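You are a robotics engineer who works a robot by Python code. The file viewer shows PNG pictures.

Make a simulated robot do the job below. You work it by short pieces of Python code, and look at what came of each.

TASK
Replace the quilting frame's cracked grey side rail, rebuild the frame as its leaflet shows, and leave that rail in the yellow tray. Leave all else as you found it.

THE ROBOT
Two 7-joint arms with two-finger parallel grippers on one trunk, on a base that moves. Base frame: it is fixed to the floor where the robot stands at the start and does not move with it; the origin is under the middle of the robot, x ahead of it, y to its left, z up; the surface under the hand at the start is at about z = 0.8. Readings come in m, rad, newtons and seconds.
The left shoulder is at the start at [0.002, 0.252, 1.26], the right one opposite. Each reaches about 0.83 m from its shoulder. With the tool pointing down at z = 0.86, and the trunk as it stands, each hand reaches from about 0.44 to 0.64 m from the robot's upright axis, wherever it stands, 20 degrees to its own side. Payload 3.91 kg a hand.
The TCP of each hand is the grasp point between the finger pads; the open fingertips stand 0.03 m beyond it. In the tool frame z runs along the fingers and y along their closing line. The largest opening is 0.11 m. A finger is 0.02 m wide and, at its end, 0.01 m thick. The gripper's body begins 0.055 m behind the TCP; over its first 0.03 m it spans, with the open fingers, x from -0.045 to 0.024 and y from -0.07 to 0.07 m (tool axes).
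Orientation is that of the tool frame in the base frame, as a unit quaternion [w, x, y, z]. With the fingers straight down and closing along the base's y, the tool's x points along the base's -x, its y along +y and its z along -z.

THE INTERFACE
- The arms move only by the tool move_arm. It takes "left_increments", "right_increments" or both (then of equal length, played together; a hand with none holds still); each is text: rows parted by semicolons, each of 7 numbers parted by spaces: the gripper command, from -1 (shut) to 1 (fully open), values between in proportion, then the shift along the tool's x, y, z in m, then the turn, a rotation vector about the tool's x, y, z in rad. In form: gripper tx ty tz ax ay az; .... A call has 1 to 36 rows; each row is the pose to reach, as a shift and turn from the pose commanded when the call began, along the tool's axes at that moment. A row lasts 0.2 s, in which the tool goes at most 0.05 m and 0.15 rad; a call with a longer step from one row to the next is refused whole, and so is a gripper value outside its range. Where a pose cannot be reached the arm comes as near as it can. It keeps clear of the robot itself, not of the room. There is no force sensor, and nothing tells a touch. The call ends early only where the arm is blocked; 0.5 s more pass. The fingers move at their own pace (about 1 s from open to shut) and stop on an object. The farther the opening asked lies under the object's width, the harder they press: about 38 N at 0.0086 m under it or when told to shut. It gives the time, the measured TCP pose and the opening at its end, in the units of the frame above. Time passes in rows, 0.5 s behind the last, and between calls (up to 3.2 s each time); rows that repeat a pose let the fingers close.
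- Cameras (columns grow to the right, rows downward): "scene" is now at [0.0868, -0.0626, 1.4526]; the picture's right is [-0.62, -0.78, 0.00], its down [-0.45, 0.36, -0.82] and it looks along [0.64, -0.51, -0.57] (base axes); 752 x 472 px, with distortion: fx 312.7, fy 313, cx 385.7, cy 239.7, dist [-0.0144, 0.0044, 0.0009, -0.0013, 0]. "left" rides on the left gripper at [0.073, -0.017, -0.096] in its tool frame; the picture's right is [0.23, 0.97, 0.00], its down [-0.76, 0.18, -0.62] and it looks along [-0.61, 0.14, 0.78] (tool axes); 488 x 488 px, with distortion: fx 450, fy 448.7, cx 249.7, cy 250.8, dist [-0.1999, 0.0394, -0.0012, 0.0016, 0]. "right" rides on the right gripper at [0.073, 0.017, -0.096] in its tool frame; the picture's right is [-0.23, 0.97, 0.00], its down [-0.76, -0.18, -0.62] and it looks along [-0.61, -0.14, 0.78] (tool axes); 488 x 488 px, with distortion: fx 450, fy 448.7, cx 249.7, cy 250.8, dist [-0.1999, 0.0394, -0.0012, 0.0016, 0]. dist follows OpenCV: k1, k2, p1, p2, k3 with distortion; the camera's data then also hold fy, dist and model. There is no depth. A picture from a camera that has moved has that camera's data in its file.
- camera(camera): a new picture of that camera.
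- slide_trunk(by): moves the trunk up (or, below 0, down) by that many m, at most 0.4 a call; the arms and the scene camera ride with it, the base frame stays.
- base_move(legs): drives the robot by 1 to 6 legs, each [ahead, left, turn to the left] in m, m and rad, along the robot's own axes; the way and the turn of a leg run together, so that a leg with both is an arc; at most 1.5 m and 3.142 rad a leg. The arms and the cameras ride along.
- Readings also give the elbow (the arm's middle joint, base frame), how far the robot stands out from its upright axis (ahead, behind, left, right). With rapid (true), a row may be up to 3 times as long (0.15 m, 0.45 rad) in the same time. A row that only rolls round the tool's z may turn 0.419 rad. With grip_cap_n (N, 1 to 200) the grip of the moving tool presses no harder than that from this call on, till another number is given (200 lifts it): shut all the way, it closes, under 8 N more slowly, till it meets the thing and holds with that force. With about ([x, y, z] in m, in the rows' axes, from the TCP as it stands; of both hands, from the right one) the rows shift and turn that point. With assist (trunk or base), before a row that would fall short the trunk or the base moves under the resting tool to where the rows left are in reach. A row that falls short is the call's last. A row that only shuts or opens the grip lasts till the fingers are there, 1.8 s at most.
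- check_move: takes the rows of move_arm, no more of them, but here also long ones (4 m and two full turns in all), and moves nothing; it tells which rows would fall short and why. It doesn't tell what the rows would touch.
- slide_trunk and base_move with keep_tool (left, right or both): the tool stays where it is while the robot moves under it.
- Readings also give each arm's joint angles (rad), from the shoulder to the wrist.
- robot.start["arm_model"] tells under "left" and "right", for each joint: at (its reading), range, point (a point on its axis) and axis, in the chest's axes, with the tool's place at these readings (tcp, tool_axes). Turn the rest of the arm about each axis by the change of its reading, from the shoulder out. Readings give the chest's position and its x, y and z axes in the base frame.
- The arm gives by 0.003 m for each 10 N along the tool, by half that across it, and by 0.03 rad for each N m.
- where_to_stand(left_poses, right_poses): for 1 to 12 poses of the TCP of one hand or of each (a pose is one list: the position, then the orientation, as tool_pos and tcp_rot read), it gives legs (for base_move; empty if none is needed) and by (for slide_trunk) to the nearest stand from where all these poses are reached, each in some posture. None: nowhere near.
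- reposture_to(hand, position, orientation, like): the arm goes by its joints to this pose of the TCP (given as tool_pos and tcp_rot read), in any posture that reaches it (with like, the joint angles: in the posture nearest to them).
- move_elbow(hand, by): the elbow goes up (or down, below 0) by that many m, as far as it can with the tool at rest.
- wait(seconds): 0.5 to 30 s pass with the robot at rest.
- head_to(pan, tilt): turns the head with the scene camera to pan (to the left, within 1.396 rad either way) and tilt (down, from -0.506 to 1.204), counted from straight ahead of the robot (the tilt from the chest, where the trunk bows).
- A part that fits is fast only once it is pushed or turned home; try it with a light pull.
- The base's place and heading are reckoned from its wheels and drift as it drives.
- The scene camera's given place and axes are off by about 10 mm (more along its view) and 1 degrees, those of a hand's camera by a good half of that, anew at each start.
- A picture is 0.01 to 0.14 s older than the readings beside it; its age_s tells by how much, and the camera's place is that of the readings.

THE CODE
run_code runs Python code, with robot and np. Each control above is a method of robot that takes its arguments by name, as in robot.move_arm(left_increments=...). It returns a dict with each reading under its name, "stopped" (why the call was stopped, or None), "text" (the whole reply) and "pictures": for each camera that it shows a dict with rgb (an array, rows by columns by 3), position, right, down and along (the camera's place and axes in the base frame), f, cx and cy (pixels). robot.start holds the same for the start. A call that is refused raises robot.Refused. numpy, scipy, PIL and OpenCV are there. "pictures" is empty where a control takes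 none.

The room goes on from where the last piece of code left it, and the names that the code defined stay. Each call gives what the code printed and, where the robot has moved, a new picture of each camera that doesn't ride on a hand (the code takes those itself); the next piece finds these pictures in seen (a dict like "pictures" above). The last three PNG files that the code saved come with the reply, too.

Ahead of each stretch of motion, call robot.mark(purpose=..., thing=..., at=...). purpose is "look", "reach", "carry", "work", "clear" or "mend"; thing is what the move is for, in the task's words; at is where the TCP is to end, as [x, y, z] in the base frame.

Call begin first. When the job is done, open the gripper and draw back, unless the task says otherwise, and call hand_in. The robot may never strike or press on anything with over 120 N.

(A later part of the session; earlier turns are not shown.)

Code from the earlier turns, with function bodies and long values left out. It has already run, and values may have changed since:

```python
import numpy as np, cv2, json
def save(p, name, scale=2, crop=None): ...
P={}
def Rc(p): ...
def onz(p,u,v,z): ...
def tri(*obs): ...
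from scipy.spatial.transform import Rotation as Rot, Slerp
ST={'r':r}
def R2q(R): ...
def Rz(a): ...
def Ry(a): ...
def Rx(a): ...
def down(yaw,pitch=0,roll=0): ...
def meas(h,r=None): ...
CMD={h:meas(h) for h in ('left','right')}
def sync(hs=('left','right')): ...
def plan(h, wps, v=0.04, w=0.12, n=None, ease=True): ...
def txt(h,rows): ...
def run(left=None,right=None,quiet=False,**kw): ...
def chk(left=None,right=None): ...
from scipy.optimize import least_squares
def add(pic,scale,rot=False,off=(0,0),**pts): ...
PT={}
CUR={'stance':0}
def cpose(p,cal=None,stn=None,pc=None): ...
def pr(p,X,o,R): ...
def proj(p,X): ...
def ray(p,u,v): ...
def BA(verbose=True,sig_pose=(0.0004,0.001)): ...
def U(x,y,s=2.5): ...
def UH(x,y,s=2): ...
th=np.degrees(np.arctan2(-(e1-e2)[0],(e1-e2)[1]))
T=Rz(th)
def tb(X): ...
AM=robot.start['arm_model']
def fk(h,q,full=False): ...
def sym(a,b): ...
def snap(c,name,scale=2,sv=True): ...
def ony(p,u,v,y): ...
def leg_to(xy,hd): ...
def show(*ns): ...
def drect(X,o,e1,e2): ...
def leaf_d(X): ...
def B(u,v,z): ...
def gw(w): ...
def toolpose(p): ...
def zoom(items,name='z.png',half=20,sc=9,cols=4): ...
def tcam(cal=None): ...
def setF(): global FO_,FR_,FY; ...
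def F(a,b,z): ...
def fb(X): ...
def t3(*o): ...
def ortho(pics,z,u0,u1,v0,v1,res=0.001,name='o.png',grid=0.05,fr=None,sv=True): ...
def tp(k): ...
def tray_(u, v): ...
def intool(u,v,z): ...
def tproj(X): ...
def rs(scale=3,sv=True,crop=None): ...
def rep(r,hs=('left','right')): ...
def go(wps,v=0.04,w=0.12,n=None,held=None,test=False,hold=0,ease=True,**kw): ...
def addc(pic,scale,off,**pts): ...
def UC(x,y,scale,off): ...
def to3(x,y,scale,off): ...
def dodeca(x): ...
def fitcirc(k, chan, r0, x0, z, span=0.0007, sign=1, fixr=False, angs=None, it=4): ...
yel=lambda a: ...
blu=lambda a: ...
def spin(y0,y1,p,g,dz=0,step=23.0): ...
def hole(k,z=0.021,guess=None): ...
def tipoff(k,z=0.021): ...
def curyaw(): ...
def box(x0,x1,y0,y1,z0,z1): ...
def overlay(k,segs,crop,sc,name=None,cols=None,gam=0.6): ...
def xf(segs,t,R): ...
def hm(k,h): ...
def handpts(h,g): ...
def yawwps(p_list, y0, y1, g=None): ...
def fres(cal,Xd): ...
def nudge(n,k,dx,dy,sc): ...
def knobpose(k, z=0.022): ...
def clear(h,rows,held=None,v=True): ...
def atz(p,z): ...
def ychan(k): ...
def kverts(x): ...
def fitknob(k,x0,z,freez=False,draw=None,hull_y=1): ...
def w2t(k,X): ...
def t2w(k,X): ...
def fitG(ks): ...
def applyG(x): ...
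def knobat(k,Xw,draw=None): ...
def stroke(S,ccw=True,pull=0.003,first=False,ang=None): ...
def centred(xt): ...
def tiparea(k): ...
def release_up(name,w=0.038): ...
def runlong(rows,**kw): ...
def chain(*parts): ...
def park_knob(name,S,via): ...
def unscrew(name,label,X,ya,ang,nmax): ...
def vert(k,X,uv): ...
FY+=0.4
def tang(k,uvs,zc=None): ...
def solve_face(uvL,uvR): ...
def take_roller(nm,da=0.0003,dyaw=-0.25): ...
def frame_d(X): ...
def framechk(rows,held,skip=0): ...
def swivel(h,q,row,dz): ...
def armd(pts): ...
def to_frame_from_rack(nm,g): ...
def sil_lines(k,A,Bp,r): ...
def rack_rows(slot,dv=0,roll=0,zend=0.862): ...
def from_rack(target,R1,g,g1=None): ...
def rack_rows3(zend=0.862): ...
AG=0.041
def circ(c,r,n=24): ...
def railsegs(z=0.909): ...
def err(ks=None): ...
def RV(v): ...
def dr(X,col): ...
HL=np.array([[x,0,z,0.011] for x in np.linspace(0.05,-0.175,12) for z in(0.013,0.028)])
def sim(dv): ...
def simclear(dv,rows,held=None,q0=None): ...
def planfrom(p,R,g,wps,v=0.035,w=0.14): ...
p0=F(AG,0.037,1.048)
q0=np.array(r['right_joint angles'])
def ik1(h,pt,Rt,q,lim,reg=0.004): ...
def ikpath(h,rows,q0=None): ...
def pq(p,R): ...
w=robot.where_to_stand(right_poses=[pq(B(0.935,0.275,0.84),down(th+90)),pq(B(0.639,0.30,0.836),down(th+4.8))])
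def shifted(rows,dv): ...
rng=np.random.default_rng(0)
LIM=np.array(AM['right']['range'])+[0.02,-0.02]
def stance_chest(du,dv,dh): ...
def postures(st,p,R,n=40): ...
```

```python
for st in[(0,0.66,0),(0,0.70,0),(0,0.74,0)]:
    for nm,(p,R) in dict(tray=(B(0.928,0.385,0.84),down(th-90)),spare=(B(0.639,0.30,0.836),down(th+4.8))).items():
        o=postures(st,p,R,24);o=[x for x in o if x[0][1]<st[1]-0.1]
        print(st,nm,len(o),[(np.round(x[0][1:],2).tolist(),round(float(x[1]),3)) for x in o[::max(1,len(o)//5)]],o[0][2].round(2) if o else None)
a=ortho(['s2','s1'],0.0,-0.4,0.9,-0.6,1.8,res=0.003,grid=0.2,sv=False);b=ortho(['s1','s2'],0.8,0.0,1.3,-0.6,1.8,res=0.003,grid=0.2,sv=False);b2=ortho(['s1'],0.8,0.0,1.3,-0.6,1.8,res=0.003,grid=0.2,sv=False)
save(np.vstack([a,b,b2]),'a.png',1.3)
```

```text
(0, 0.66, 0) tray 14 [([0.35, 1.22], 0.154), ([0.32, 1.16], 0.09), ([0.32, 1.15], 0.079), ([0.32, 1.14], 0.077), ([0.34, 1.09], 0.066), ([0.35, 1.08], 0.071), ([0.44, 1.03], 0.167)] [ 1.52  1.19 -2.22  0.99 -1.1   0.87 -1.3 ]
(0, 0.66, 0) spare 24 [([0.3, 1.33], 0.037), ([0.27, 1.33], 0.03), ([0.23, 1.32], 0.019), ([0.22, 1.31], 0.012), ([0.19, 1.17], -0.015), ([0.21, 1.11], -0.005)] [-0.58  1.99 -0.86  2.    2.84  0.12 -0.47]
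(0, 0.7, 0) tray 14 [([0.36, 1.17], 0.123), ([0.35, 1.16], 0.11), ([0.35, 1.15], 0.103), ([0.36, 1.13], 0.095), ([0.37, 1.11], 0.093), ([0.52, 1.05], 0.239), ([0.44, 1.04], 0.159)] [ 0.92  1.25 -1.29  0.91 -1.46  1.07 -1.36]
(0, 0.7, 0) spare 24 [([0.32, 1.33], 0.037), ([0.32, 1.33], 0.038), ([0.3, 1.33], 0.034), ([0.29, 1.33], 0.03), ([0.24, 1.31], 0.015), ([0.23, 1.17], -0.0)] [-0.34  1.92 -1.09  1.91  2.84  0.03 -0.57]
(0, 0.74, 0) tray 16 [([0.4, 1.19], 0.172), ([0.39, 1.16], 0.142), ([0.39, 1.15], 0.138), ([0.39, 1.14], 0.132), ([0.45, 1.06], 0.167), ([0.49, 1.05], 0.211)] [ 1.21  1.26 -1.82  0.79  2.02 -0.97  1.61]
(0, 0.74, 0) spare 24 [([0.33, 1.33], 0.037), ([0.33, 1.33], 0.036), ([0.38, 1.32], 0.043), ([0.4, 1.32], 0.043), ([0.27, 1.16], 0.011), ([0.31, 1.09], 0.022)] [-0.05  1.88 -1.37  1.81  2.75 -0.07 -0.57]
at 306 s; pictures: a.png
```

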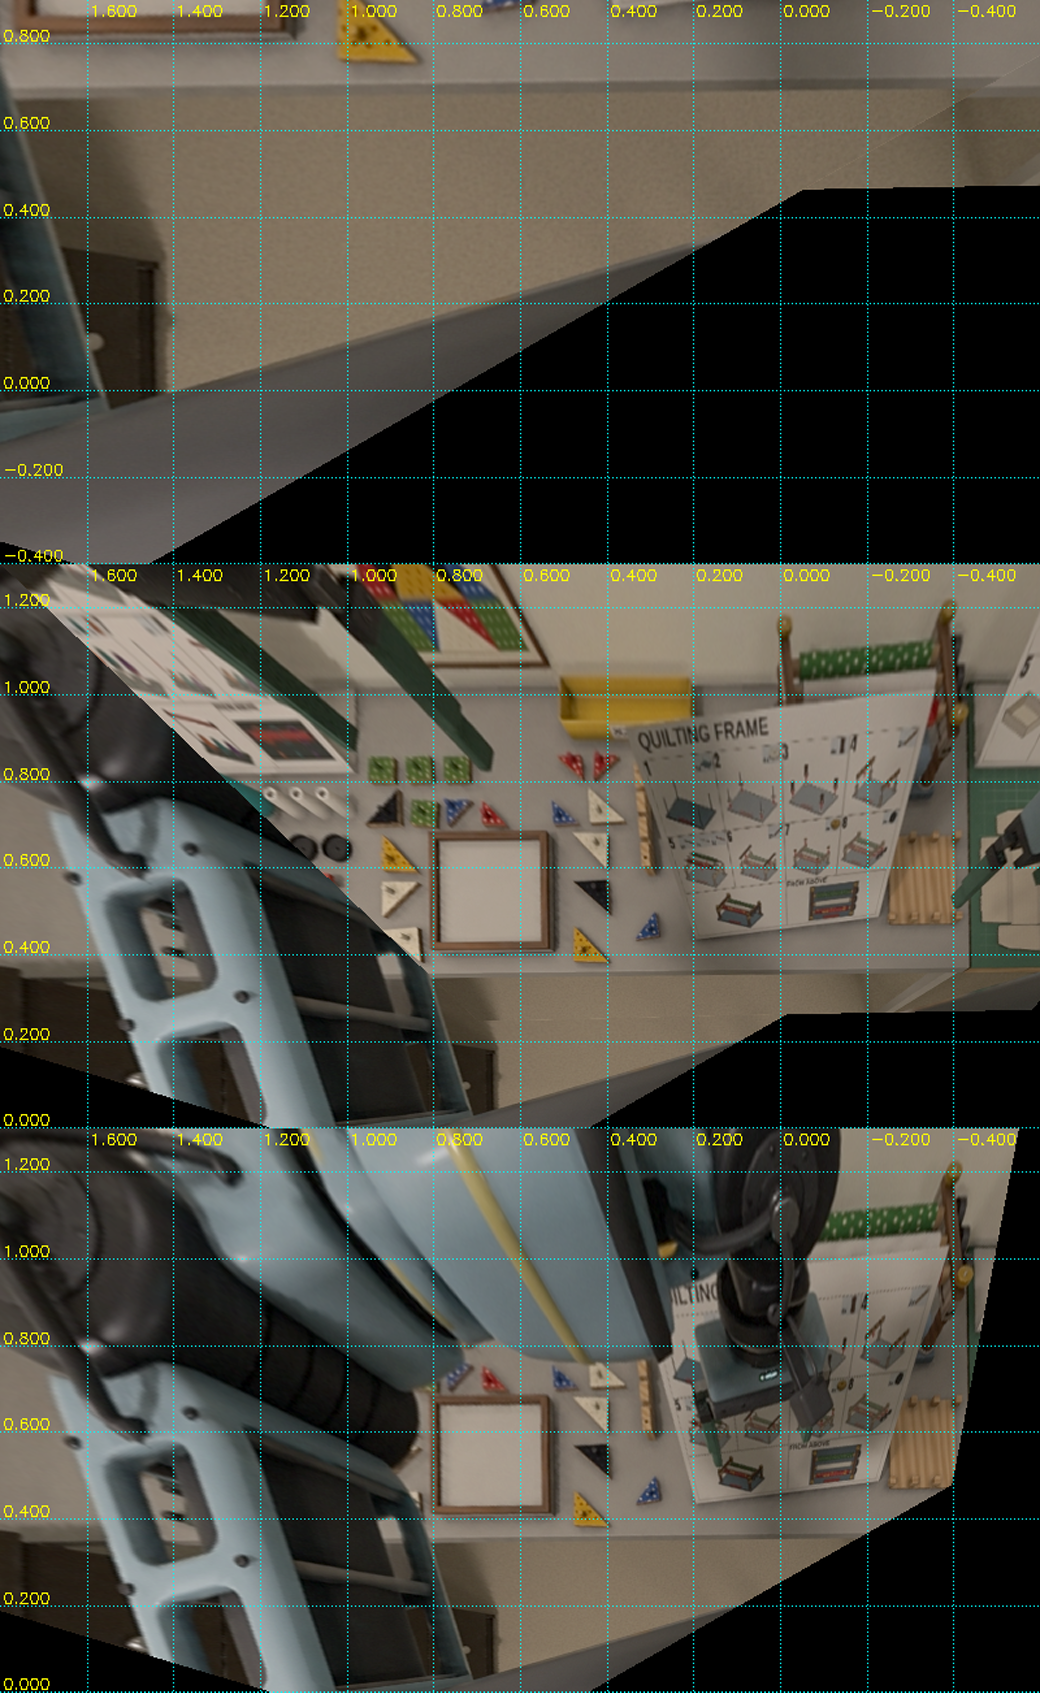

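```python
dv=0.72
for d in np.linspace(0,dv,7): simclear(d,[(p0+B(0,d,0),down(FY),-1)],HL)
r1=planfrom(p0+B(0,dv,0),down(FY),-1,[(B(0.83,0.42,1.01),down(th-45),None),(B(0.90,0.40,0.95),down(th-85),None),(B(0.937,0.395,0.90),down(th-90),None),(B(0.937,0.395,0.838),None,None)])
chk(right=shifted(r1,dv))
HOME=list(ST['r']['robot x, y, heading']);CMD_HOME=(CMD['right'][0].copy(),CMD['right'][1].copy());snap('scene','s8',sv=False);snap('left','l7',sv=False)
xy=np.array(HOME[:2])+B(-0.003,dv,0)[:2];leg=leg_to(xy,HOME[2]);print(leg)
robot.mark(purpose="carry", thing="cracked grey side rail", at=B(0.937,0.395,0.84).tolist())
r=robot.base_move(legs=[leg]);ST['r']=r;CUR['stance']=2;sync();print(r['stopped'],r['t'],r['robot x, y, heading'],tb([*r['robot x, y, heading'][:2],0]),tb(r['right_tool_pos']),r['chest position'],r['right_width'])
k=rs(2);snap('left','l8',1.5)
```

```text
clear hand 0.109@0 arm 0.177@0 held 0.128@0 wall 0.176 ikerr 0.0000 n=1 q [-0.01  2.31 -0.73  1.91  2.33 -0.68  0.31] elb [ 0.588 -0.333  1.465]
clear hand 0.097@0 arm 0.166@0 held 0.105@0 wall 0.176 ikerr 0.0000 n=1 q [-0.01  2.31 -0.73  1.91  2.33 -0.68  0.31] elb [ 0.588 -0.213  1.465]
clear hand 0.107@0 arm 0.176@0 held 0.119@0 wall 0.176 ikerr 0.0000 n=1 q [-0.01  2.31 -0.73  1.91  2.33 -0.68  0.31] elb [ 0.588 -0.093  1.465]
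clear hand 0.119@0 arm 0.187@0 held 0.134@0 wall 0.176 ikerr 0.0000 n=1 q [-0.01  2.31 -0.73  1.91  2.33 -0.68  0.31] elb [0.588 0.027 1.465]
clear hand 0.131@0 arm 0.198@0 held 0.148@0 wall 0.176 ikerr 0.0000 n=1 q [-0.01  2.31 -0.73  1.91  2.33 -0.68  0.31] elb [0.588 0.147 1.465]
clear hand 0.172@0 arm 0.219@0 held 0.180@0 wall 0.176 ikerr 0.0000 n=1 q [-0.01  2.31 -0.73  1.91  2.33 -0.68  0.31] elb [0.588 0.267 1.465]
clear hand 0.255@0 arm 0.278@0 held 0.263@0 wall 0.176 ikerr 0.0000 n=1 q [-0.01  2.31 -0.73  1.91  2.33 -0.68  0.31] elb [0.588 0.387 1.465]
every row is in reach
[0.41704708982810484, 0.5869248034168507, 0.0]
None 311.6 [0.4443, 0.6785, 0.344] [0.2426 0.7739 0.    ] [0.7872 0.4345 1.0485] [0.4253, 0.6716, 1.2627] 0.0174
r101 cam-tool F [0.0535 0.758  1.0487] dpF [0.5 1.2 0.2] drF [ 3.3 -1.7  0.8]
at 312 s; pictures: scene, r101.png, l8.png
```

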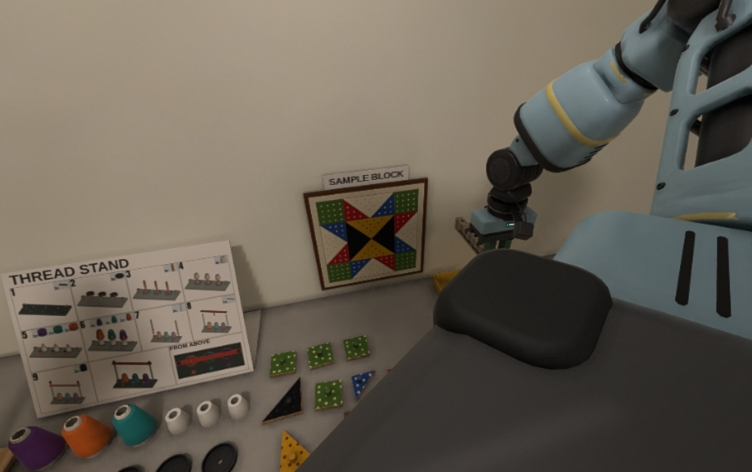

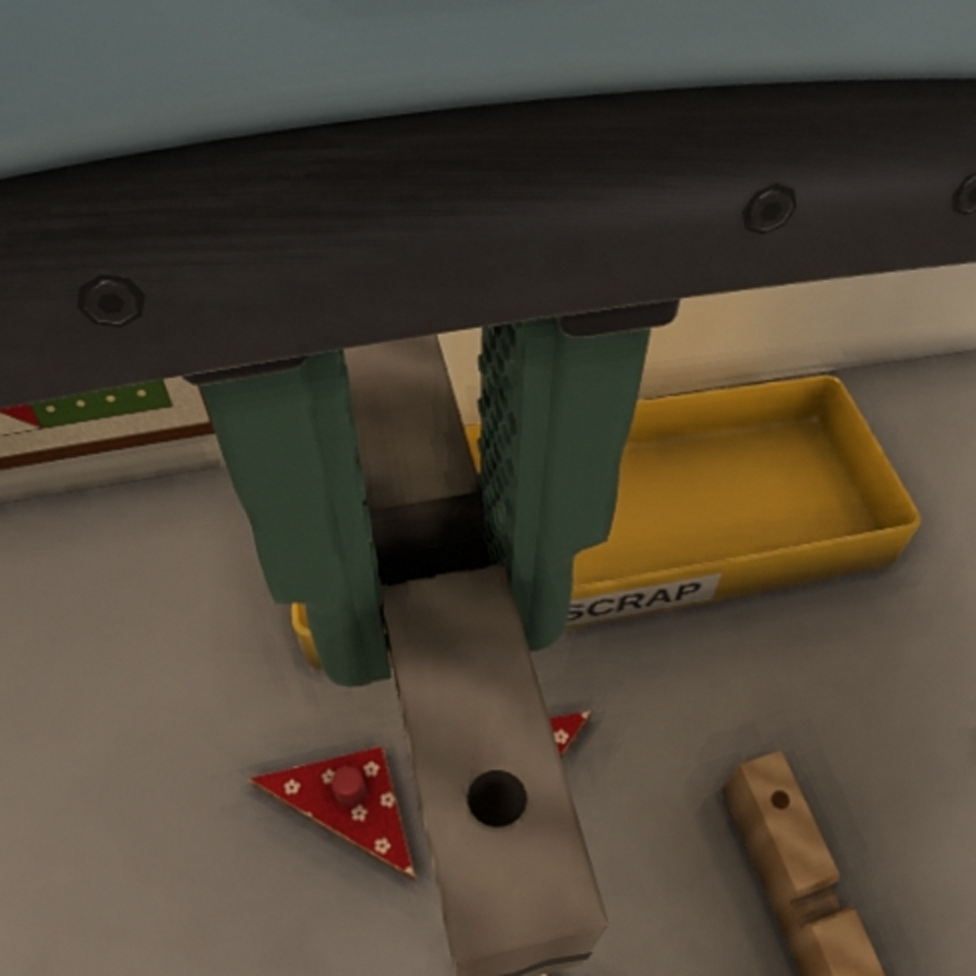

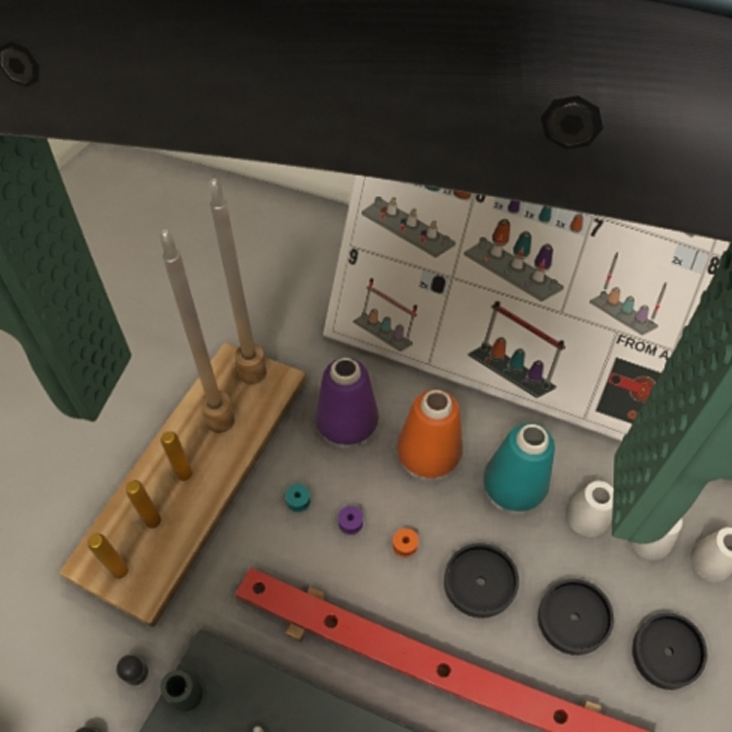

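```python
for nm,px,z in[('FR',(921,519),0.835),('BR',(836,377),0.835),('FL',(290,603),0.835),('front mid',(580,580),0.835),('back mid',(640,399),0.835),('hF',(780,799),0.831),('r2',(413,877),0.81),('c1',(249,781),0.81),('wall',(900,362),0.80),('wall',(60,498),0.80)]:
    print(nm,tb(onz('r101',*UH(*px),z)).round(4))
print(tb(PT['hF']),tb(PT['r2']),tb(PT['c1']))
```

```text
FR [0.8937 0.1995 0.835 ]
BR [0.9863 0.1992 0.835 ]
FL [0.9095 0.4824 0.835 ]
front mid [0.8966 0.3631 0.835 ]
back mid [0.9907 0.306  0.835 ]
hF [0.79   0.3141 0.831 ]
r2 [0.7973 0.4512 0.81  ]
c1 [0.8461 0.5088 0.81  ]
wall [1.021  0.1256 0.8   ]
wall [1.0158 0.6009 0.8   ]
[0.7859 0.3117 0.8332] [0.7952 0.4225 0.8097] [0.7725 0.4341 0.8114]
at 312 s; pictures: none, as the robot has not moved
```

```python
rows=plan('right',[(B(0.81,0.425,1.02),down(th-35),None),(B(0.86,0.405,0.97),down(th-75),None),(B(0.92,0.392,0.92),down(th-90.5),None),(B(0.938,0.39,0.89),None,None)],v=0.03,w=0.14)
cc=clear('right',rows,HL);chk(right=rows)
print([round(float((1.018-((p+HL[:,:3]@R.T)@T)[:,0]-HL[:,3]).min()),3) for p,R,g in rows])
r=run(right=rows);k=rs(2)
```

```text
clear hand 0.248@2 arm 0.248@14 held 0.264@0 wall 0.022 ikerr 0.0113 n=15 q [-1.13  2.1  -0.    0.98  2.75 -0.77  1.46] elb [0.693 0.432 1.284]
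every row is in reach
[0.042, 0.04, 0.041, 0.045, 0.052, 0.057, 0.064, 0.073, 0.084, 0.096, 0.099, 0.094, 0.09, 0.075, 0.069]
t 316.1 None right F [0.2022 0.7099 0.8907] dpF [-0.5  1.1  0.7] drF [ 0.3 -2.8  0.9] w 0.0174 q [ 0.56  1.14 -0.37  0.88  1.2  -1.41  1.71] elb [0.634 0.379 1.139] chz 1.2635
r102 cam-tool F [0.2021 0.7087 0.8899] dpF [-0.6 -0.1 -0.1] drF [ 0.5 -1.4  2.5]
at 316 s; pictures: scene, r102.png
```

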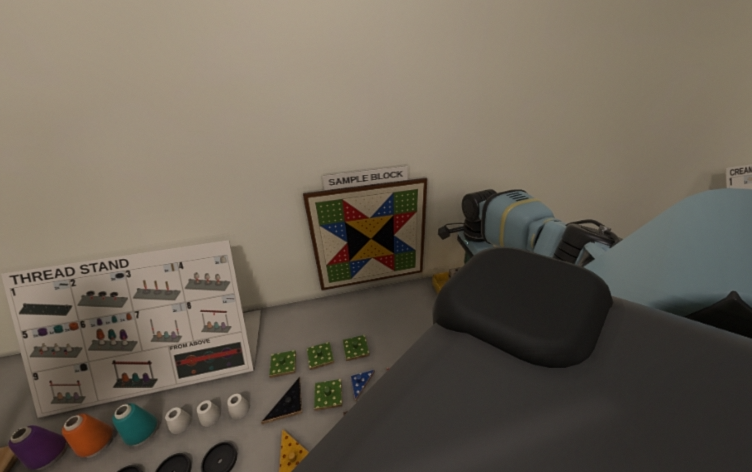

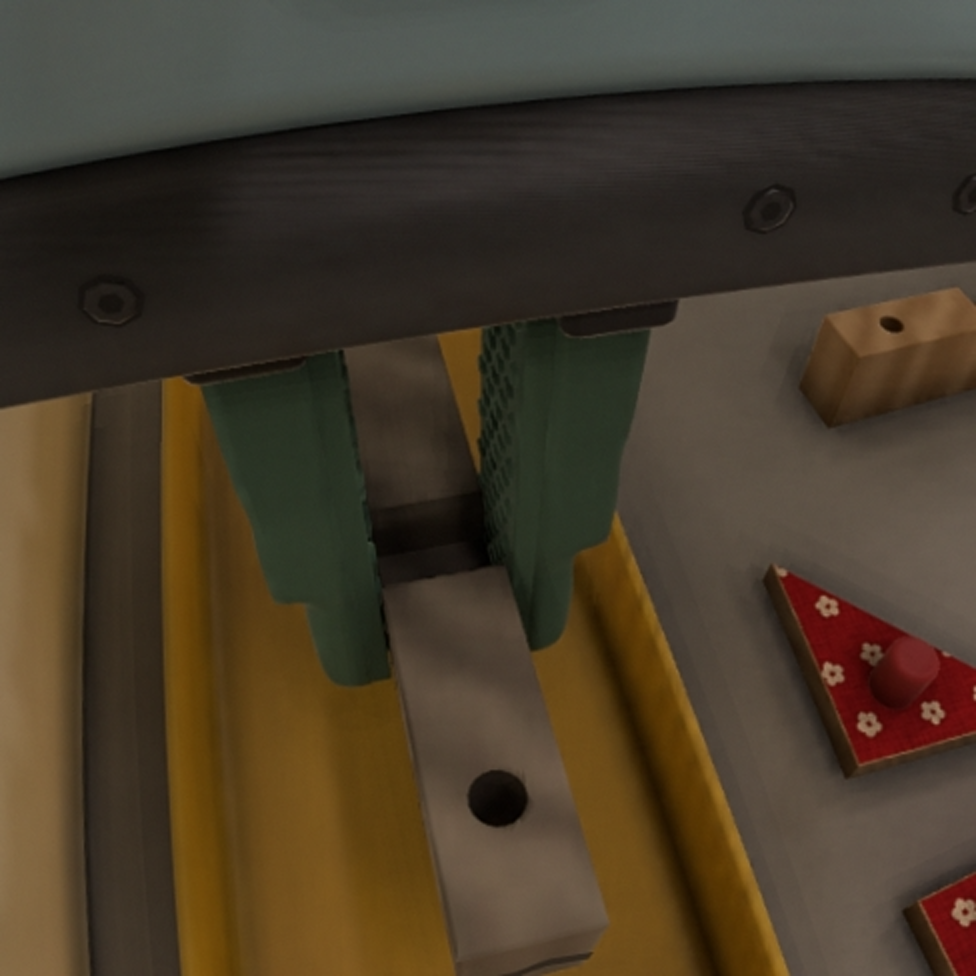

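```python
for nm,px,z in[('front',(780,970),0.835),('front',(620,520),0.835),('back',(178,960),0.835),('back',(163,400),0.835)]: print(nm,tb(onz('r102',*UH(*px),z)).round(4))
X,e=tri(('r101',*UH(780,799)),('r102',*UH(892,324)));print('hF',tb(X),e)
p,R=CMD['right']
r=go([(atz(p,0.85),None,None),(atz(p,0.8405),None,None)],v=0.011,held=HL);k=rs(2)
```

```text
front [0.8941 0.4576 0.835 ]
front [0.8917 0.3618 0.835 ]
back [0.992  0.4324 0.835 ]
back [0.9897 0.3012 0.835 ]
hF [0.7903 0.3134 0.831 ] [0.0006, 0.0006]
clear hand 0.345@1 arm 0.118@0 held 0.391@0 wall 0.022 ikerr 0.0000 n=6 q [ 0.61  1.04 -0.41  0.71  1.15 -1.32  1.63] elb [0.642 0.404 1.118]
t 317.6 None right F [0.2036 0.7096 0.8408] dpF [1.  0.8 0.3] drF [1.3 1.6 3.7] w 0.0174 q [ 0.61  1.04 -0.4   0.71  1.15 -1.32  1.62] elb [0.642 0.402 1.118] chz 1.2635
r103 cam-tool F [0.2026 0.7111 0.8398] dpF [-0.1  2.3 -0.7] drF [ 1.8 -2.6  3.1]
at 318 s; pictures: scene, r103.png
```

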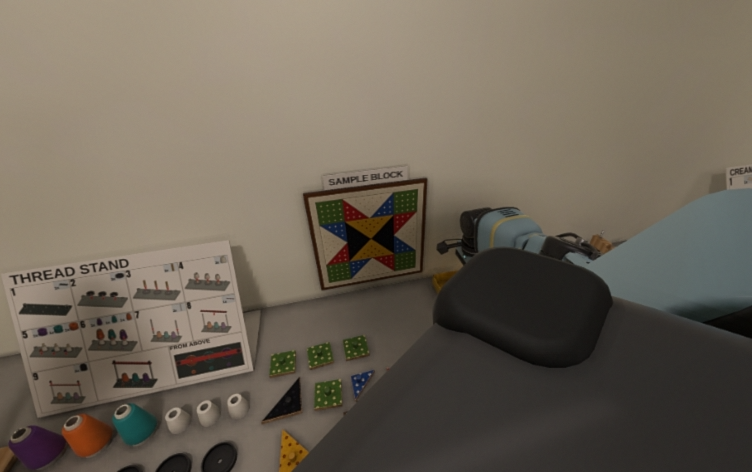

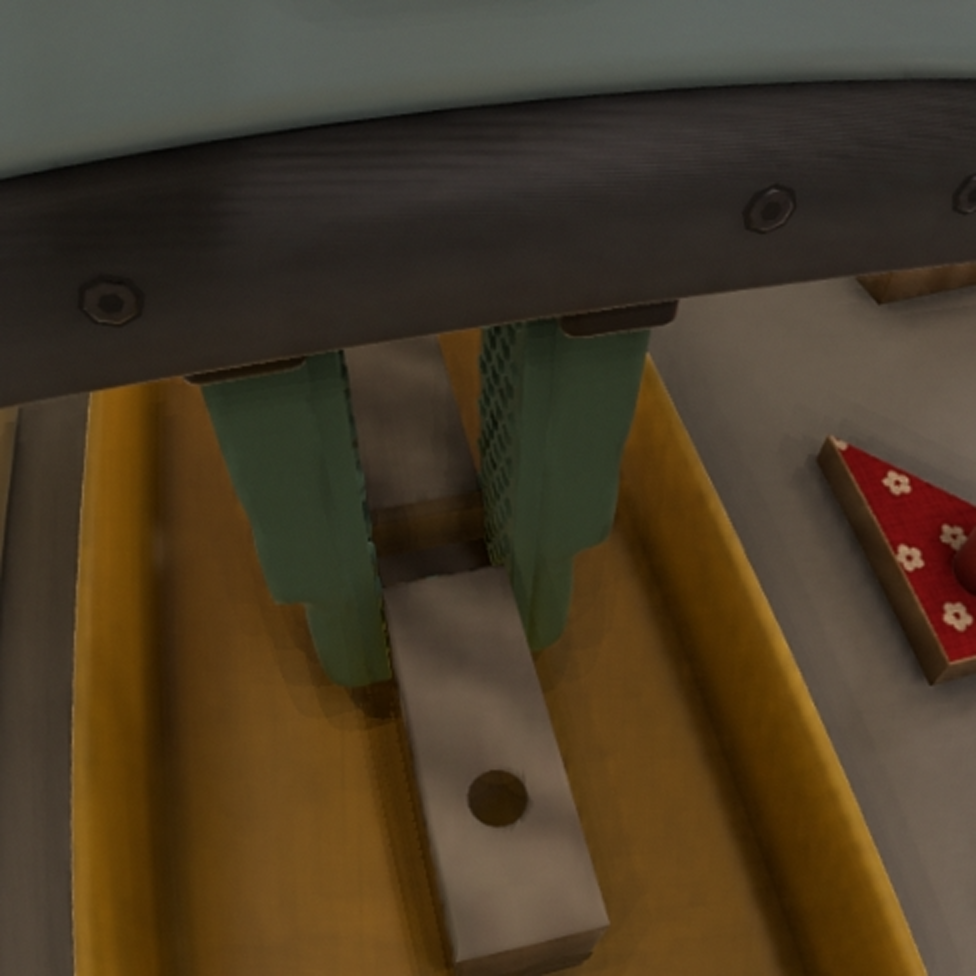

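```python
p2=atz(p,0.839)
r=run(right=[(p2,R,-1),(p2,R,gw(0.03))]);k=rs(1.5)
hF=np.array([0.7903,0.3134]);hN=np.array([0.598,0.296])+[0.004,0.002];d=(hF-hN)/np.linalg.norm(hF-hN);SY=th+np.degrees(np.arctan2(d[1],d[0]));print(SY-th,np.linalg.norm(hF-hN))
gp=hF-d*(0.19-AG)
rows=plan('right',[(atz(p,0.885),None,None),(B(0.87,0.39,0.95),down(th-65),None),(B(0.74,0.36,0.98),down(th-15),None),(B(*gp,0.95),down(SY),gw(0.032)),(B(*gp,0.836),None,None)],v=0.035,w=0.14)
cc=clear('right',rows)
for (p_,R_,g),(q,pts,e),c_ in zip(rows,ikpath('right',rows),cc): print(tb(p_).round(3),q.round(2),tb(pts[3]).round(2),c_[:2].round(3))
```

```text
t 318.3 None right F [0.2036 0.7101 0.8397] dpF [0.9 1.3 0.7] drF [ 1.6 -1.3  3.7] w 0.0298 q [ 0.61  1.04 -0.4   0.71  1.15 -1.32  1.62] elb [0.64  0.407 1.117] chz 1.2635
r104 cam-tool F [0.2013 0.7093 0.8393] dpF [-1.4  0.5  0.3] drF [-0.2 -1.5  3.7]
4.6754944071733 0.1889286902511104
clear hand 0.054@16 arm 0.030@18 held 9.000@0 wall 0.022 ikerr 0.0001 n=19 q [ 0.39  1.86 -1.62  1.84  1.65 -0.23  0.44] elb [0.565 0.291 1.325]
[0.938 0.39  0.858] [ 0.59  1.08 -0.39  0.78  1.17 -1.36  1.66] [0.64 0.39 1.12] [0.346 0.127]
[0.934 0.39  0.889] [ 0.53  1.15 -0.36  0.91  1.22 -1.4   1.7 ] [0.63 0.37 1.14] [0.342 0.112]
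[0.913 0.39  0.908] [ 0.34  1.27 -0.31  1.1   1.34 -1.38  1.67] [0.62 0.34 1.16] [0.322 0.094]
[0.893 0.39  0.928] [ 0.14  1.42 -0.28  1.26  1.5  -1.29  1.62] [0.61 0.32 1.2 ] [0.3   0.104]
[0.872 0.39  0.948] [ 0.1   1.65 -0.48  1.39  1.75 -1.1   1.53] [0.61 0.31 1.27] [0.28  0.156]
[0.852 0.386 0.954] [ 0.13  1.76 -0.64  1.49  1.86 -0.98  1.4 ] [0.6  0.31 1.31] [0.262 0.177]
[0.832 0.381 0.959] [ 0.18  1.85 -0.77  1.58  1.92 -0.9   1.27] [0.59 0.31 1.33] [0.241 0.185]
[0.812 0.377 0.963] [ 0.22  1.91 -0.87  1.66  1.95 -0.83  1.13] [0.58 0.31 1.35] [0.221 0.186]
[0.792 0.372 0.968] [ 0.26  1.97 -0.96  1.74  1.96 -0.78  1.  ] [0.57 0.31 1.37] [0.201 0.184]
[0.772 0.367 0.973] [ 0.31  2.02 -1.04  1.81  1.97 -0.73  0.87] [0.56 0.31 1.38] [0.183 0.179]
[0.751 0.363 0.977] [ 0.35  2.07 -1.11  1.88  1.96 -0.69  0.73] [0.55 0.31 1.4 ] [0.166 0.171]
[0.728 0.353 0.976] [ 0.39  2.11 -1.2   1.94  1.95 -0.64  0.6 ] [0.54 0.31 1.41] [0.143 0.154]
[0.7   0.336 0.968] [ 0.43  2.14 -1.33  1.98  1.94 -0.56  0.46] [0.53 0.3  1.41] [0.114 0.124]
[0.672 0.319 0.959] [ 0.47  2.17 -1.45  2.02  1.92 -0.49  0.33] [0.52 0.3  1.41] [0.086 0.093]
[0.644 0.302 0.951] [ 0.52  2.19 -1.57  2.04  1.91 -0.43  0.18] [0.5  0.3  1.42] [0.06  0.062]
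[0.642 0.301 0.919] [ 0.48  2.1  -1.6   2.    1.85 -0.36  0.23] [0.52 0.29 1.39] [0.062 0.046]
[0.642 0.301 0.885] [ 0.43  2.   -1.61  1.94  1.77 -0.29  0.32] [0.54 0.29 1.37] [0.054 0.038]
[0.642 0.301 0.851] [ 0.4   1.9  -1.61  1.87  1.69 -0.25  0.4 ] [0.56 0.29 1.34] [0.057 0.032]
[0.642 0.301 0.836] [ 0.39  1.86 -1.62  1.84  1.65 -0.23  0.44] [0.56 0.29 1.32] [0.062 0.03 ]
at 318 s; pictures: scene, r104.png
```

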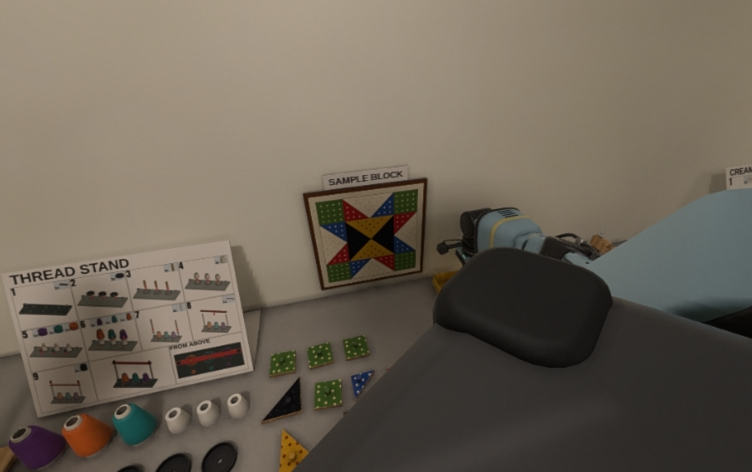

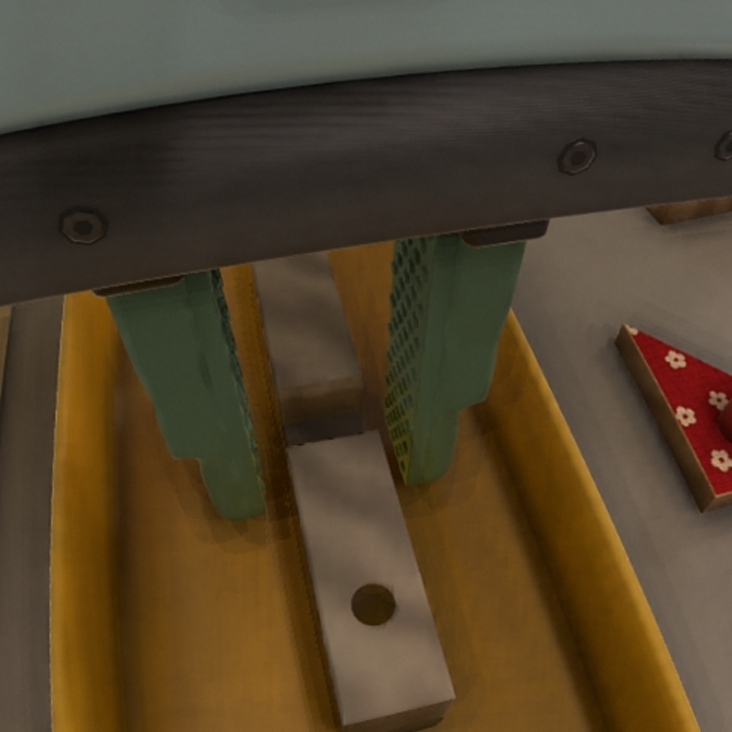

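```python
robot.mark(purpose="reach", thing="spare side rail", at=B(*gp,0.837).tolist())
rows=plan('right',[(atz(p,0.885),None,None),(B(0.87,0.39,0.95),down(th-65),None),(B(0.76,0.355,0.985),down(th-15),None),(B(0.70,0.33,0.985),down(SY),gw(0.032))],v=0.033,w=0.14)
cc=clear('right',rows);r=run(right=rows);k=rs(2)
```

```text
clear hand 0.112@14 arm 0.095@2 held 9.000@0 wall 0.022 ikerr 0.0001 n=15 q [ 0.5   2.18 -1.34  1.98  1.96 -0.62  0.22] elb [0.512 0.3   1.418]
t 321.9 None right F [-0.0354  0.6554  0.9846] dpF [ 1.3  1.  -0.4] drF [ 4.9 -5.3  2. ] w 0.0317 q [ 0.47  2.19 -1.34  1.98  2.   -0.6   0.19] elb [0.514 0.304 1.421] chz 1.2632
r105 cam-tool F [-0.0357  0.6551  0.9838] dpF [ 1.   0.6 -1.2] drF [ 5.1 -5.1  3.6]
at 322 s; pictures: scene, r105.png
```

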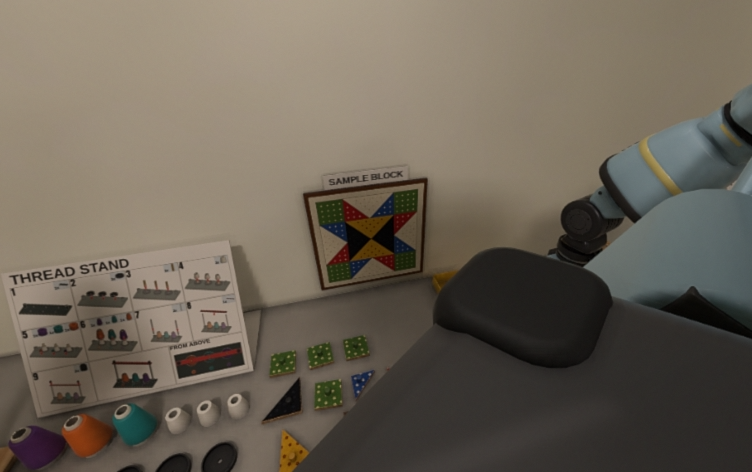

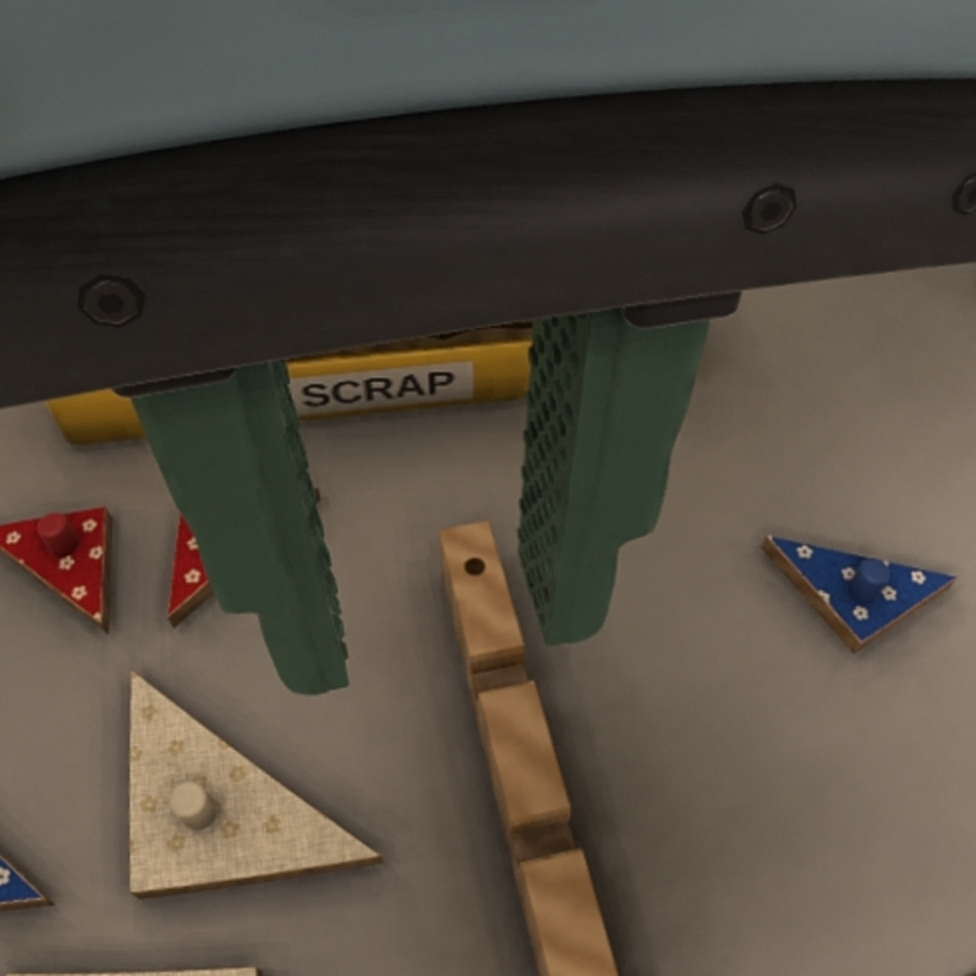

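```python
a=tb(onz('r105',*UH(475,567),0.831));b=tb(onz('r105',*UH(573,975),0.831));print(a,b,np.degrees(np.arctan2(*(a-b)[1::-1])))
d=(a-b)[:2]/np.linalg.norm((a-b)[:2]);SY=th+np.degrees(np.arctan2(d[1],d[0]));gp=a[:2]-d*(0.19-AG);print(gp)
r=go([(B(gp[0]+0.01,gp[1]+0.003,0.96),down(SY),None),(B(*gp,0.938),None,None)],v=0.03);k=rs(2)
```

```text
[0.7887 0.3126 0.831 ] [0.656  0.3049 0.831 ] 3.3121966372193588
[0.64  0.304]
clear hand 0.063@2 arm 0.055@3 held 9.000@0 wall 0.281 ikerr 0.0000 n=4 q [ 0.44  2.16 -1.56  2.04  1.91 -0.36  0.21] elb [0.519 0.3   1.412]
t 323.2 None right F [-0.0969  0.6317  0.9381] dpF [0.4 1.8 0.1] drF [ 4.2 -1.4  1.7] w 0.0317 q [ 0.46  2.16 -1.57  2.04  1.91 -0.36  0.2 ] elb [0.518 0.301 1.414] chz 1.2633
r106 cam-tool F [-0.0987  0.6322  0.9382] dpF [-1.4  2.4  0.2] drF [ 5.4 -5.1  2. ]
at 323 s; pictures: scene, r106.png
```

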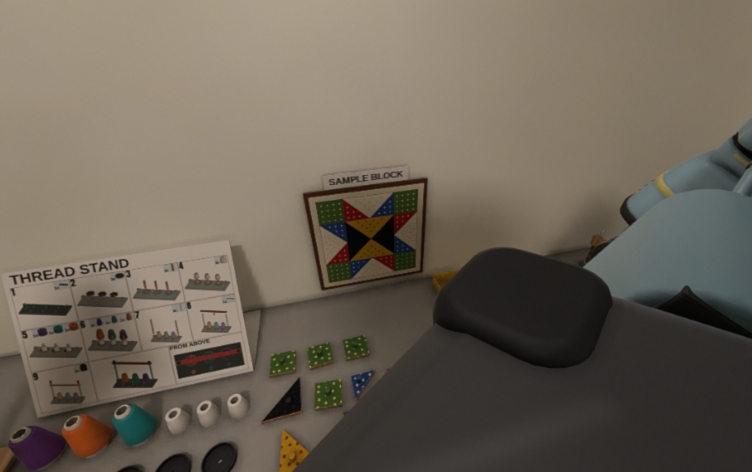

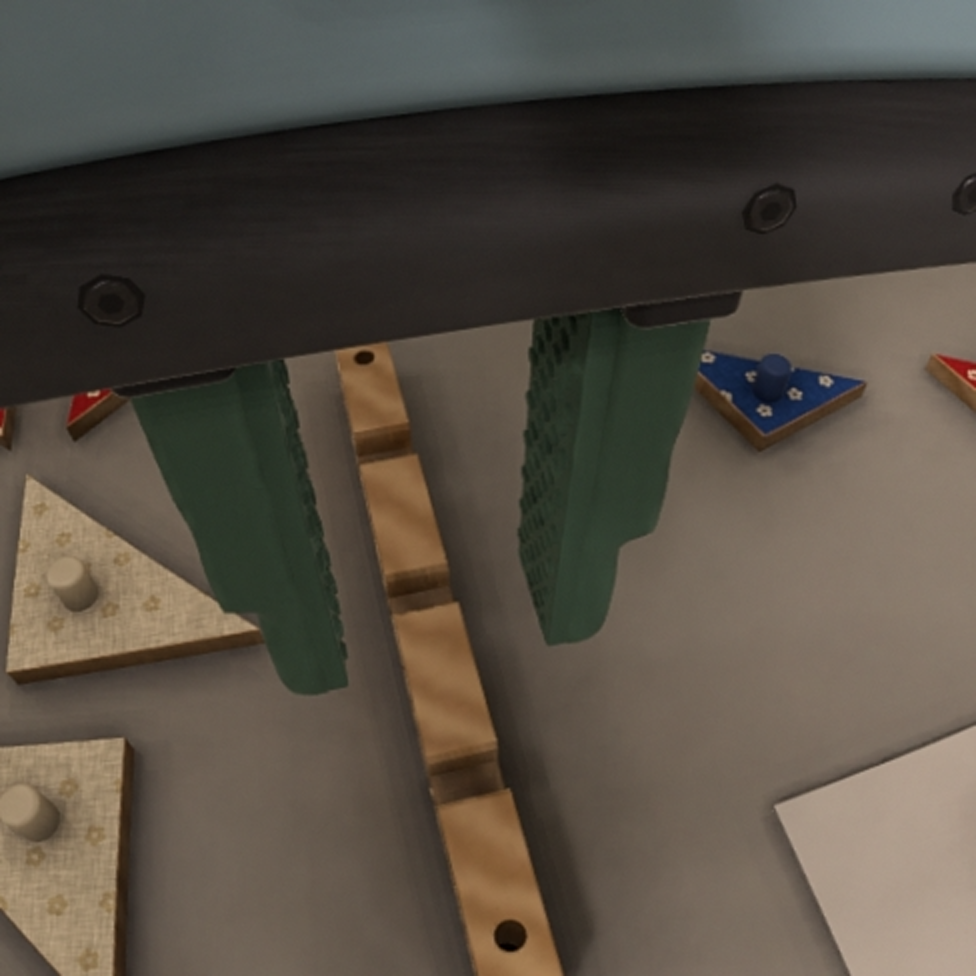

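```python
def darkc(k,uv,h=9):
    a=P[k]['rgb'].astype(float).sum(2);u0,v0=int(round(uv[0])),int(round(uv[1]));w=a[v0-h:v0+h+1,u0-h:u0+h+1]
    lo=np.percentile(w,5);hi=np.percentile(w,70);m=np.clip((hi*0.6+lo*0.4-w)/((hi-lo)*0.25)+0.5,0,1)
    from scipy.ndimage import label
    L,n=label(m>0.02);m=m*(L==L[h,h]);yy,xx=np.mgrid[-h:h+1,-h:h+1];return np.array([u0+(m*xx).sum()/m.sum(),v0+(m*yy).sum()/m.sum()])
uN=darkc('r106',UH(510,936),12);uF=darkc('r106',UH(364,357),7);print(487-uN,487-uF)
for z in(0.830,0.831,0.832):
    a=onz('r106',*uN,z);b=onz('r106',*uF,z);print(z,tb(a),tb(b),np.linalg.norm(a-b),np.degrees(np.arctan2(*tb(b-a)[1::-1])))
print('tri hF',[ (tb(x[0]).round(4),x[1]) for x in [tri(('r101',*UH(780,799)),('r102',*UH(892,324)),('r105',*UH(475,567)),('r106',*uF))]])
lum=lambda a:a.sum(2)
for kk in('r99','r100','r101'):
    for z in(0.0065,):
        h,e=fitcirc(kk,lum,0.0037,intool(*UH(497,798),z),z,0.0008,1);print(kk,(h*1e3).round(2),e)
print('leaflet foot corner',tb(onz('r106',*UH(775,805),0.803)))
```

```text
[254.639  467.4289] [181.5541 178.5411]
0.83 [0.5987 0.2991 0.83  ] [0.7871 0.3141 0.83  ] 0.1890636109848171 4.548879408526448
0.831 [0.5985 0.2992 0.831 ] [0.7861 0.3141 0.831 ] 0.18817253172093415 4.54887940852645
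0.832 [0.5983 0.2992 0.832 ] [0.785  0.3141 0.832 ] 0.18728145245705116 4.54887940852645
tri hF [(array([0.7896, 0.313 , 0.8295]), [0.0009, 0.0013, 0.0006, 0.0017])]
r99 [40.79 -0.01  3.73] 0.030826089232942104
r100 [40.77 -0.01  3.72] 0.02939511963748569
r101 [40.78 -0.02  3.71] 0.028802286303729555
leaflet foot corner [0.623  0.2198 0.803 ]
at 323 s; pictures: none, as the robot has not moved
```

```python
a=onz('r106',*uN,0.8295);b=onz('r106',*uF,0.8295);d=(b-a)/np.linalg.norm(b-a);SY=np.degrees(np.arctan2(d[1],d[0]))
t,Rt=tp('r106');pm,_=meas('right');pg=a+d*0.0408+[0,0,0.0062]+(pm-t)/2-B(0,0.0008,0);print(tb(pg),SY-th)
r=go([(pg+[0,0,0.04],down(SY-0.08),gw(0.03)),(pg,None,None)],v=0.02);k=rs(2)
h,e=fitcirc(k,lum,0.0037,intool(*darkc(k,UH(497,798),22),0.0065),0.0065,0.0008,1);print((h*1e3).round(2),e)
```

```text
[0.6403 0.3013 0.8356] 4.548879408526453
clear hand 0.053@3 arm 0.031@6 held 9.000@0 wall 0.328 ikerr 0.0000 n=7 q [ 0.31  1.86 -1.56  1.84  1.67 -0.2   0.45] elb [0.57  0.295 1.326]
t 325.0 None right F [-0.097   0.63    0.8348] dpF [ 0.   2.9 -0.8] drF [ 2.   0.3 -0.4] w 0.0299 q [ 0.3   1.86 -1.56  1.84  1.67 -0.2   0.44] elb [0.571 0.297 1.323] chz 1.2633
r107 cam-tool F [-0.0974  0.6293  0.8357] dpF [-0.3  2.2  0. ] drF [ 3.3 -1.7  0.8]
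[39.96 -2.35  3.65] 0.02383736571447623
at 325 s; pictures: scene, r107.png
```

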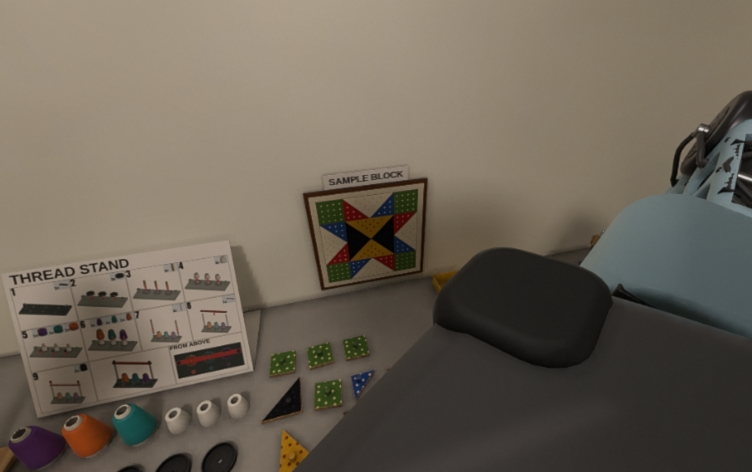

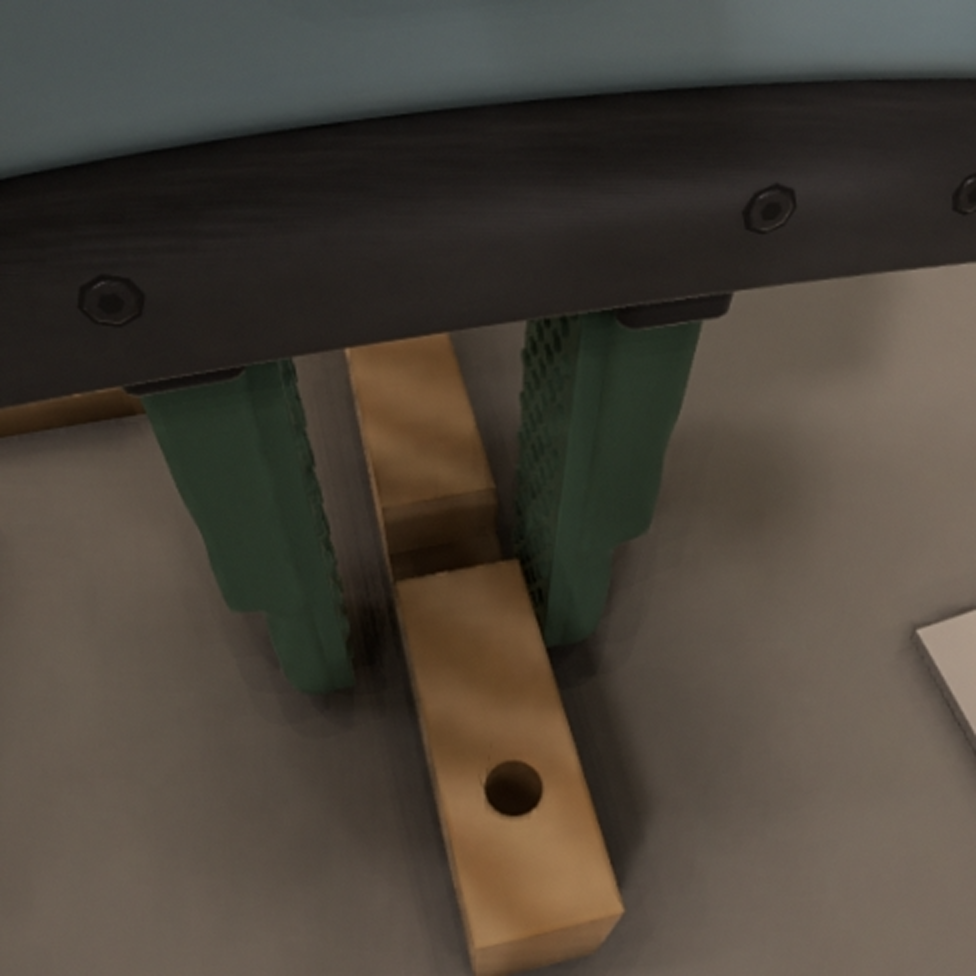

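```python
p,R=CMD['right'];p=p+R@np.array([-0.0008,-0.0021,0])+[0,0,0.0003]
r=run(right=[(p,R,gw(0.03)),(p,R,-1)]);k=rs(sv=False)
h,e=fitcirc(k,lum,0.0037,intool(*darkc(k,UH(497,798),22),0.0065),0.0065,0.0008,1);print((h*1e3).round(2),e)
robot.mark(purpose="carry", thing="spare side rail", at=F(AG,0,0.915).tolist())
pE=CMD_HOME[0]+B(-0.003,0.72,0)
rows=plan('right',[(p+[0,0,0.03],None,None),(B(0.66,0.32,0.93),None,None),(B(0.74,0.39,1.02),down(FY),None),(pE,None,None)],v=0.03,w=0.1)
cc=clear('right',rows,HL);assert cc[:,:4].min()>0.01
r=run(right=rows);k2=rs(sv=False)
h,e=fitcirc(k2,lum,0.0037,intool(*darkc(k2,UH(497,798),22),0.0065),0.0065,0.0008,1);print((h*1e3).round(2),e)
im=np.hstack([np.rot90(P[kk]['rgb'],2)[130:,:] for kk in(k,k2)]);save(np.clip((im/255.)**0.7*255,0,255).astype(np.uint8),'a.png',2)
```

```text
t 325.7 None right F [-0.0957  0.6274  0.8354] dpF [ 0.4  2.3 -0.5] drF [ 1.7  2.3 -0.4] w 0.0175 q [ 0.3   1.86 -1.56  1.84  1.7  -0.2   0.41] elb [0.569 0.293 1.326] chz 1.2632
r108 cam-tool F [-0.0975  0.6286  0.8353] dpF [-1.3  3.5 -0.6] drF [ 2.6 -0.6 -0.8]
[40.4   0.16  3.66] 0.02145200584914369
clear hand 0.055@0 arm 0.032@0 held 0.136@1 wall 0.179 ikerr 0.0000 n=12 q [ 0.29  2.1  -0.76  1.9   1.98 -0.93  0.53] elb [0.56  0.324 1.412]
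t 328.6 None right F [0.0556 0.7587 1.0501] dpF [0.5 1.8 2.1] drF [ 2.2 -1.7  3.5] w 0.0 q [ 0.29  2.11 -0.76  1.9   2.   -0.92  0.52] elb [0.558 0.326 1.412] chz 1.2623
r109 cam-tool F [0.0541 0.7601 1.0488] dpF [-1.   3.2  0.8] drF [ 2.  -0.7  5.1]
[40.58 -0.79  3.7 ] 0.3089719406209539
at 329 s; pictures: scene, a.png
```

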